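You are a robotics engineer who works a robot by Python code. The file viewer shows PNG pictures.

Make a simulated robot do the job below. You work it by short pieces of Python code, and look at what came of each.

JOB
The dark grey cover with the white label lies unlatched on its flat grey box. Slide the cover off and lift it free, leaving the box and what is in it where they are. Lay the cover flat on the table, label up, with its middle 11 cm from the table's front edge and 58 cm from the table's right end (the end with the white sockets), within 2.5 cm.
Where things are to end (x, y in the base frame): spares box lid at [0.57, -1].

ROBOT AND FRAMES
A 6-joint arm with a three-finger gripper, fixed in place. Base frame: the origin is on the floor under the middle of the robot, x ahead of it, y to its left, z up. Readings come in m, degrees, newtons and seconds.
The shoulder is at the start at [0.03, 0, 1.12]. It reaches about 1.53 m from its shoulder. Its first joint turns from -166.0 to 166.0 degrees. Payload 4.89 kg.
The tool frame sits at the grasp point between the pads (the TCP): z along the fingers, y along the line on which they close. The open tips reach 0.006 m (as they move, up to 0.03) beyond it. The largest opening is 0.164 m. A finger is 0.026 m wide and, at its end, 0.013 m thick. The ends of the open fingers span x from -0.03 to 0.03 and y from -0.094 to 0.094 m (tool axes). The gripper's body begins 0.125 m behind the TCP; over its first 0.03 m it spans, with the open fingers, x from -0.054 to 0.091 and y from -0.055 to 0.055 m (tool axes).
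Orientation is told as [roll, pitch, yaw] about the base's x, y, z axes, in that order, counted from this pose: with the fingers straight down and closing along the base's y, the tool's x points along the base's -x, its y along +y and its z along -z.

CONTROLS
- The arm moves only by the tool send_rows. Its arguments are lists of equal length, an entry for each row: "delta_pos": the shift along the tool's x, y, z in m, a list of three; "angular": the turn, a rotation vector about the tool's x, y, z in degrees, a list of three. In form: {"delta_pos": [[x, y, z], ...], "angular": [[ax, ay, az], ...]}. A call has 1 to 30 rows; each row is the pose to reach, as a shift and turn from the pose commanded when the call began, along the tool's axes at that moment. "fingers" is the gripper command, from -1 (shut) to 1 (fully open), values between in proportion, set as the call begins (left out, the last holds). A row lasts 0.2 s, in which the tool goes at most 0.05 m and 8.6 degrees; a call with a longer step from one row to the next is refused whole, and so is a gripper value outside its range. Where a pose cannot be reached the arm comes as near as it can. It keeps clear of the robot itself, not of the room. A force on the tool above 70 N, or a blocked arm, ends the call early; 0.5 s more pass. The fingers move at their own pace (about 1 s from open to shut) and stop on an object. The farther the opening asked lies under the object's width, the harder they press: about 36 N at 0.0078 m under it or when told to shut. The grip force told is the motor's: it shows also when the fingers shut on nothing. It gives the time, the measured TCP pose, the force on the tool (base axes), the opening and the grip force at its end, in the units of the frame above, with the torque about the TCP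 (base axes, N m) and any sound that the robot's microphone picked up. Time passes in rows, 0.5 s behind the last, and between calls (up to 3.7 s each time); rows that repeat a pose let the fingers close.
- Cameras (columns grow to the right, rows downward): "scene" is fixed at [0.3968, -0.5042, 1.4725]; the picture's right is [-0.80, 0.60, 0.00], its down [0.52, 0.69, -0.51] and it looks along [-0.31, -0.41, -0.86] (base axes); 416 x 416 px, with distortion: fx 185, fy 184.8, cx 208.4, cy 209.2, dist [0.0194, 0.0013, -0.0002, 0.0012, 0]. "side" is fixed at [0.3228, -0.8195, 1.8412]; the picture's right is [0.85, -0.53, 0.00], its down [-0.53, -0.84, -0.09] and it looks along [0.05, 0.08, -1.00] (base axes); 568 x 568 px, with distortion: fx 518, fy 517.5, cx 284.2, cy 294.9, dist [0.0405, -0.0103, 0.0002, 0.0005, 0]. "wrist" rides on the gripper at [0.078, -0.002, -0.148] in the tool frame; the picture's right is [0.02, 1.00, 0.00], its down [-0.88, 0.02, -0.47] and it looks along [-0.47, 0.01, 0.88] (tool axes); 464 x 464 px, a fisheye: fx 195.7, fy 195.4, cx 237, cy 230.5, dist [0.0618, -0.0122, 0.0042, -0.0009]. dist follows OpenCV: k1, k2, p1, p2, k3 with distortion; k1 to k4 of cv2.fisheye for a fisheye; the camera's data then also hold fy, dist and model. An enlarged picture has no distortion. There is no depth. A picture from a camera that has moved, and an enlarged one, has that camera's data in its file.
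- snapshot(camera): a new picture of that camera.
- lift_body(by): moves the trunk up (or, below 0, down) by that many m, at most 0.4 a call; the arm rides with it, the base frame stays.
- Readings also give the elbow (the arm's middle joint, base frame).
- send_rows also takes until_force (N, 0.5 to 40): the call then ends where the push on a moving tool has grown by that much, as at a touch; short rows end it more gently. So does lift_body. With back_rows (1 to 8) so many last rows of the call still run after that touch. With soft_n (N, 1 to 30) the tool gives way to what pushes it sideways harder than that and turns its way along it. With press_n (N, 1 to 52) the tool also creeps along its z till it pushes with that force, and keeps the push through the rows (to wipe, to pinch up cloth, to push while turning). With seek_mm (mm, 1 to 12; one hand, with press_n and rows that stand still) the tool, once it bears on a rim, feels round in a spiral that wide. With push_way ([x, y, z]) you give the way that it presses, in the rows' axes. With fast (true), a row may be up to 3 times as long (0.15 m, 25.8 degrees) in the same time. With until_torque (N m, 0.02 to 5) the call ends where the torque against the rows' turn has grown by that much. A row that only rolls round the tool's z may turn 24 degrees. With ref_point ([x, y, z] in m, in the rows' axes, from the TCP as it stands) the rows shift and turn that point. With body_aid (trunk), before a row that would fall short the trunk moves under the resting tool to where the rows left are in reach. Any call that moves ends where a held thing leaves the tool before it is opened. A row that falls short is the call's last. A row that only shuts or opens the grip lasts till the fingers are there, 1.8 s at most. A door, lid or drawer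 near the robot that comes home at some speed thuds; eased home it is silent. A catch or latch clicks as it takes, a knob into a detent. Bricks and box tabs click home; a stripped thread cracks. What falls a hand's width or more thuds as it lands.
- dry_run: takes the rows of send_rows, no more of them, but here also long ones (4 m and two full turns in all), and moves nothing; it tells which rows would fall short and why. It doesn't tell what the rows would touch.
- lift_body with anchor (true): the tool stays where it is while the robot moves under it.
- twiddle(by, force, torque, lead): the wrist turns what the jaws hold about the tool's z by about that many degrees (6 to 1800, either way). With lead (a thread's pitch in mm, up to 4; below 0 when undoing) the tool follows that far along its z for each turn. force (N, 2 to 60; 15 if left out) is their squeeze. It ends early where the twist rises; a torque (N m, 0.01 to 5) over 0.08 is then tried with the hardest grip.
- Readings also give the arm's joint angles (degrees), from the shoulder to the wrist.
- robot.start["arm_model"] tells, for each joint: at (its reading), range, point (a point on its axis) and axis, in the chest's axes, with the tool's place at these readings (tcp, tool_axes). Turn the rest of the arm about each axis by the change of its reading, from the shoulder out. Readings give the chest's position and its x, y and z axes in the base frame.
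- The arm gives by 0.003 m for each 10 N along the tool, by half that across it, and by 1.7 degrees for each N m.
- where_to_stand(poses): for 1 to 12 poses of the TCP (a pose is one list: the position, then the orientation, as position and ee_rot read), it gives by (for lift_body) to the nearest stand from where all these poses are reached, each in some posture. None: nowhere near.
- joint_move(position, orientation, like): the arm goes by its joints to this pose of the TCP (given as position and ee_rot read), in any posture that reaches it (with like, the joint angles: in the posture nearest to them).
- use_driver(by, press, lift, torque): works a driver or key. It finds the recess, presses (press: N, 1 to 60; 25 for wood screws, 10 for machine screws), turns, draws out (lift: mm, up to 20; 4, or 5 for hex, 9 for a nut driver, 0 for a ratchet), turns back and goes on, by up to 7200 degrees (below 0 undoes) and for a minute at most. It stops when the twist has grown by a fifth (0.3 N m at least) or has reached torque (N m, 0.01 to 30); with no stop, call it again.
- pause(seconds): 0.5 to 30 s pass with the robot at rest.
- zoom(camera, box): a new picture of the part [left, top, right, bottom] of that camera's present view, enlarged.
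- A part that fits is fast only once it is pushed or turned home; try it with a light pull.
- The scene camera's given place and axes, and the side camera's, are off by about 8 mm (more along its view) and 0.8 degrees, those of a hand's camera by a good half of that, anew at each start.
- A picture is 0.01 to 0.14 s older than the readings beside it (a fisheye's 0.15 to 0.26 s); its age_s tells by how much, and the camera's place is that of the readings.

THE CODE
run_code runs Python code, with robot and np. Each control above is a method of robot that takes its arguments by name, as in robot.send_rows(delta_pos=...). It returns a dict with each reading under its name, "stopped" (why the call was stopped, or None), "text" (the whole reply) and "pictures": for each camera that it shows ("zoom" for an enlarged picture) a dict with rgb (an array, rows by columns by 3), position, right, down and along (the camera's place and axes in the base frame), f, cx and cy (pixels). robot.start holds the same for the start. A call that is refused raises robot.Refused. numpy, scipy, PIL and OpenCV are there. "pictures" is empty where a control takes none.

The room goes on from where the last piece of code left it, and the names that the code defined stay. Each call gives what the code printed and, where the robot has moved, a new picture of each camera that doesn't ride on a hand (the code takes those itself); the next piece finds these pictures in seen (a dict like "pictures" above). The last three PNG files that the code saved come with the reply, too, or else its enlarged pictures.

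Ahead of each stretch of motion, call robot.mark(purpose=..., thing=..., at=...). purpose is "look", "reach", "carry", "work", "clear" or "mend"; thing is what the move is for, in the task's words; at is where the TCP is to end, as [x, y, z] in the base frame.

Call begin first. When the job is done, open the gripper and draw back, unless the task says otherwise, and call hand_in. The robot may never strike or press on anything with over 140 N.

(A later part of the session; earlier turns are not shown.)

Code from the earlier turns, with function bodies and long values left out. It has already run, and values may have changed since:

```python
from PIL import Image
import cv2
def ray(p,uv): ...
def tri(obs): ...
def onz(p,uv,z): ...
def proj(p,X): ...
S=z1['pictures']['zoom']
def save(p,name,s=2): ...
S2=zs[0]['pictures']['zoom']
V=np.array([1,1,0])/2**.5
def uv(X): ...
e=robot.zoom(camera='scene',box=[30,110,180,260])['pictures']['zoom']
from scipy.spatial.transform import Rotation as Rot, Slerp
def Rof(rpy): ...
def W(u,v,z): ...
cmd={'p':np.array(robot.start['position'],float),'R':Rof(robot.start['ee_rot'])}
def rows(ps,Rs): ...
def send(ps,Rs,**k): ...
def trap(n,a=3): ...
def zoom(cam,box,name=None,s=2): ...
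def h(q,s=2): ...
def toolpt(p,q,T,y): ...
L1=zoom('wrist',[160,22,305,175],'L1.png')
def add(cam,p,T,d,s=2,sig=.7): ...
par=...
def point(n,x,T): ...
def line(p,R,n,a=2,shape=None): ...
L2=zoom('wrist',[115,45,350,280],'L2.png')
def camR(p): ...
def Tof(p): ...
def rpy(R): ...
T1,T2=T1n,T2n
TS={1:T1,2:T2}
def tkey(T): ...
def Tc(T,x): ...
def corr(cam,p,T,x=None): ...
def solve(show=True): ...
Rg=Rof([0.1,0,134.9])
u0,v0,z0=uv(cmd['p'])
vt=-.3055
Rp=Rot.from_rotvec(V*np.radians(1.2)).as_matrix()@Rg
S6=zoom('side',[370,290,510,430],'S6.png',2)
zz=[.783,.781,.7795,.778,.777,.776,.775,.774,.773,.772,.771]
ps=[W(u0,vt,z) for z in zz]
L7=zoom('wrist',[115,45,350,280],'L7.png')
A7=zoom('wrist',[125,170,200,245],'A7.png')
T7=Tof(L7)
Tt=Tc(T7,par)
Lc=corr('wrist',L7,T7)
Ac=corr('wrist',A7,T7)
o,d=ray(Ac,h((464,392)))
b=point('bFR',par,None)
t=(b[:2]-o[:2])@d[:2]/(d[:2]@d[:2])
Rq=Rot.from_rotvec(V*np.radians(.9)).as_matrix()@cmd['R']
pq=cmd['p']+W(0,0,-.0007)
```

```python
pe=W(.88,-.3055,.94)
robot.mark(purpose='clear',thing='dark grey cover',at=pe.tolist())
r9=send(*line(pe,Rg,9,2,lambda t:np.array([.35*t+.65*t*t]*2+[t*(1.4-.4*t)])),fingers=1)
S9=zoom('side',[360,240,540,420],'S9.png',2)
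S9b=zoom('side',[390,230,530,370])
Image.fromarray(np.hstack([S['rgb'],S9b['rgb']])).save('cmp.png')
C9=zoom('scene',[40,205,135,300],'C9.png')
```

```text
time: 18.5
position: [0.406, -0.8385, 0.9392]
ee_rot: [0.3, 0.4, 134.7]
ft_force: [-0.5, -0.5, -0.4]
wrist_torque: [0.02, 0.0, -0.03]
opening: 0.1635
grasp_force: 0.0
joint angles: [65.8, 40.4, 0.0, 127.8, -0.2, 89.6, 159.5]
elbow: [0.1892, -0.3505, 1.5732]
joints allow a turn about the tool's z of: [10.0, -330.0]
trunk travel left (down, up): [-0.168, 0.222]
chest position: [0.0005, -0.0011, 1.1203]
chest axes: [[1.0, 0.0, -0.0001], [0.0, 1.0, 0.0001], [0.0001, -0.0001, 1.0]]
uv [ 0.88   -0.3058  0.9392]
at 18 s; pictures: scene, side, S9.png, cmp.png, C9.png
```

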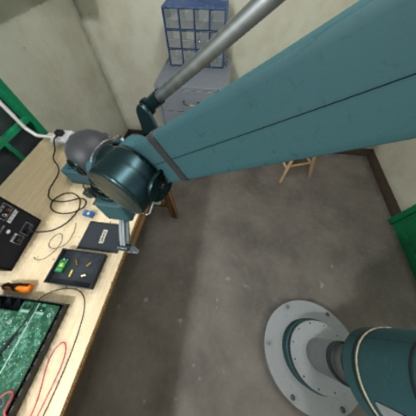

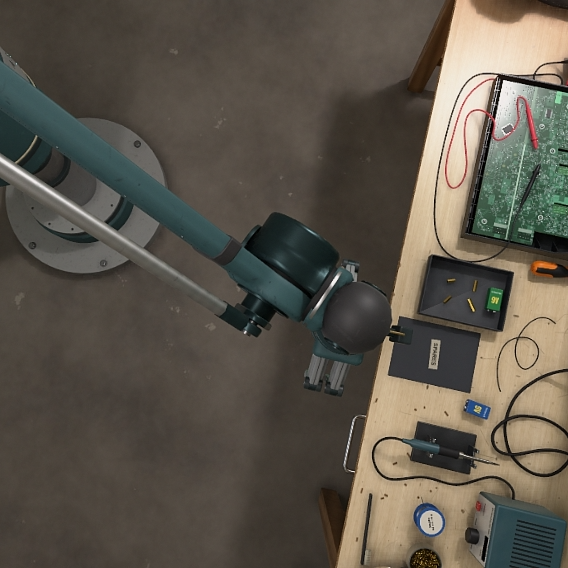

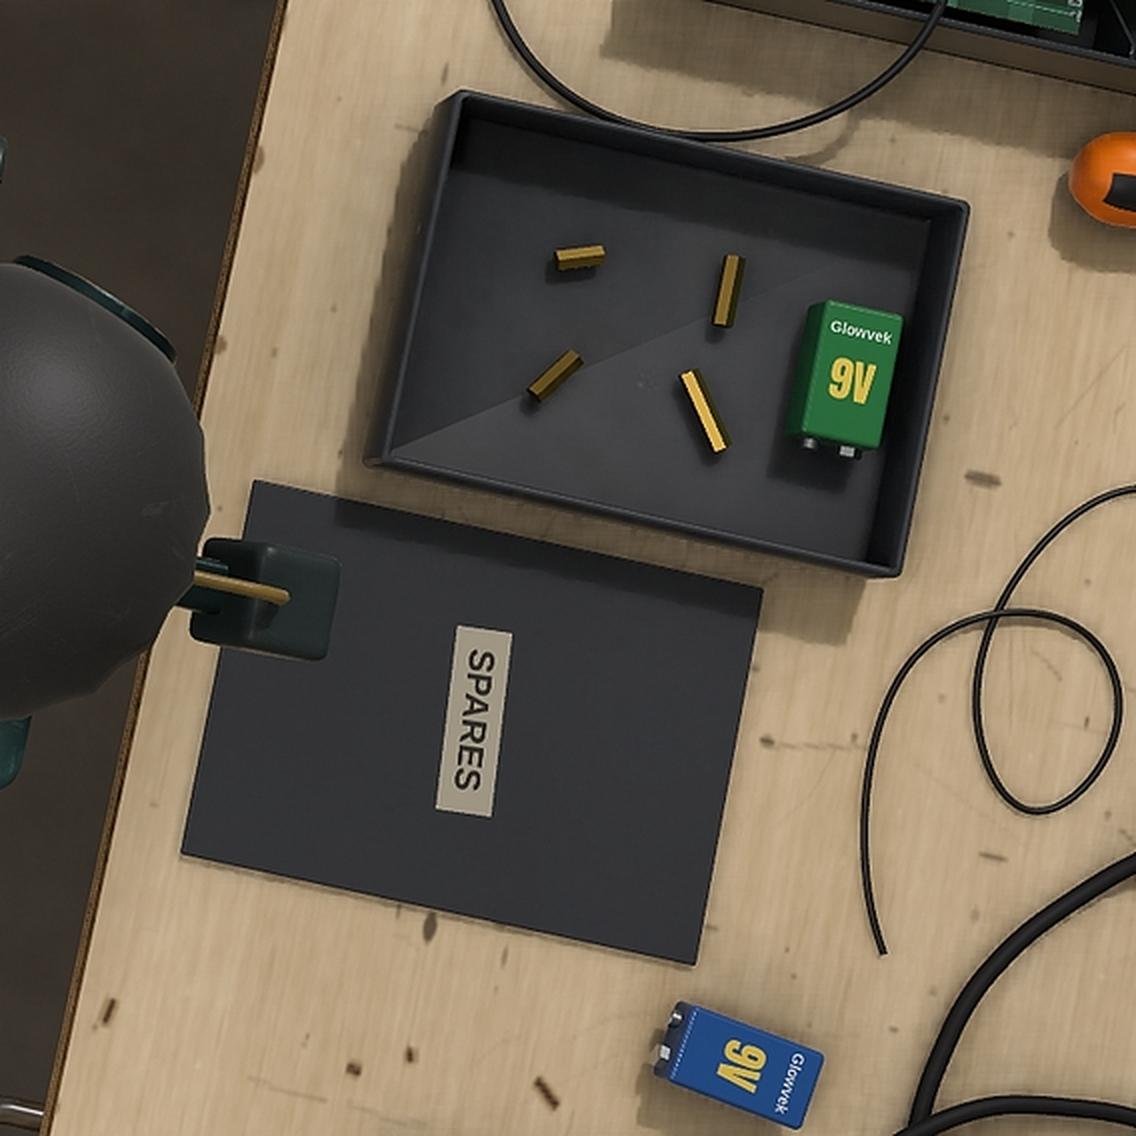

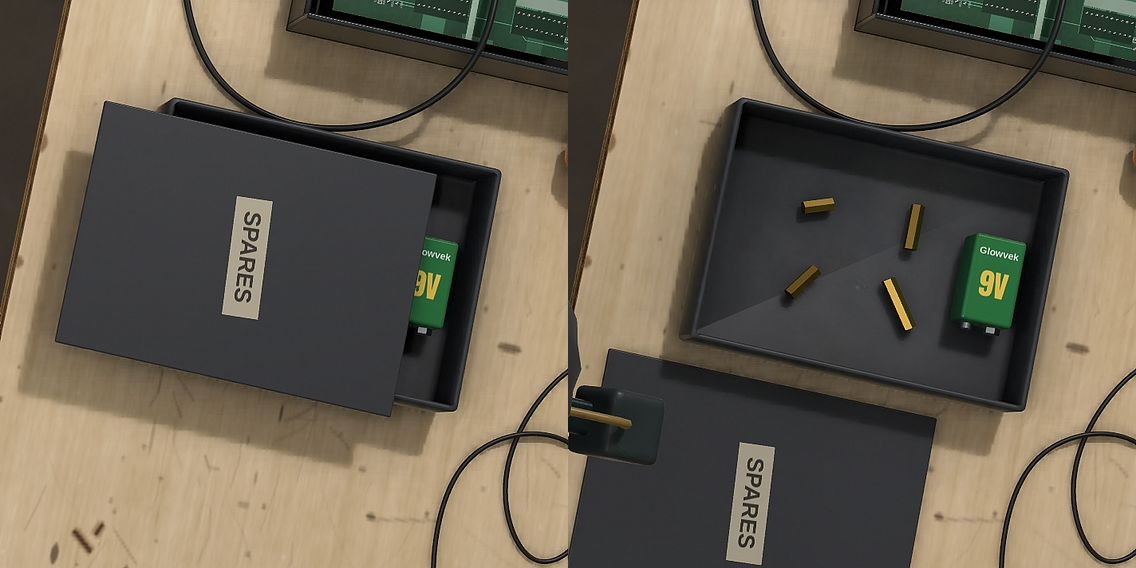

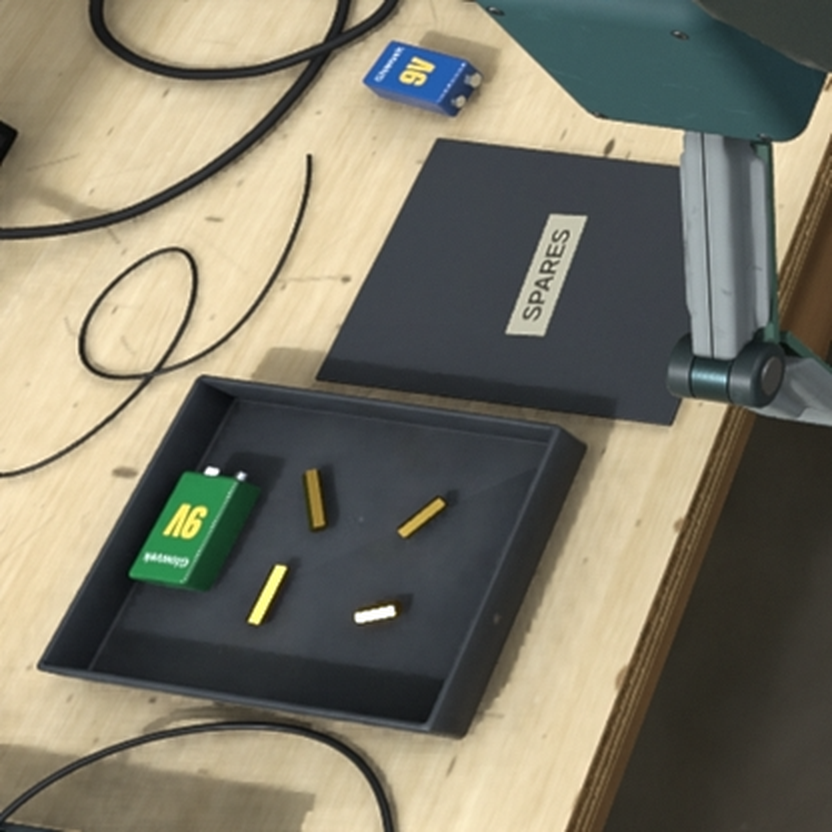

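```python
zt=par['zt'][0];Sc=corr('side',S9,None)
c=np.mean([onz(Sc,h(q),zt+.002) for q in [(254,479),(763,589),(695,965),(181,852)]],0)
edge=uv(onz(corr('side',S2,None),(98,283),zt))[0];end=uv(onz(corr('scene',e,None),(371,93.5),zt))[1]
print('middle',c,'off target',np.linalg.norm(c[:2]-[.57,-1]),'from front',uv(c)[0]-edge,'from right end',uv(c)[1]-end)
for nm,(x0,y0,x1,y1) in dict(batt=(436,235,465,332),boxBL=(480,160,510,190),boxBR=(440,390,468,418),boxFL=(170,88,200,110)).items():
    m=cv2.matchTemplate(S9b['rgb'][y0-10:y1+10,x0-10:x1+10],S['rgb'][y0:y1,x0:x1],cv2.TM_CCOEFF_NORMED);print(nm,np.array(cv2.minMaxLoc(m)[3])-10,m.max())
```

```text
middle [ 0.5655 -0.999   0.7589] off target 0.004612249509401587 from front 0.10561264687742744 from right end 0.57560310622004
batt [0 0] 0.9990098
boxBL [0 0] 0.99963987
boxBR [0 0] 0.9995386
boxFL [0 0] 0.9990127
at 18 s; pictures: none, as the robot has not moved
```

Request:
hand_in()

```text
Handed in.
```

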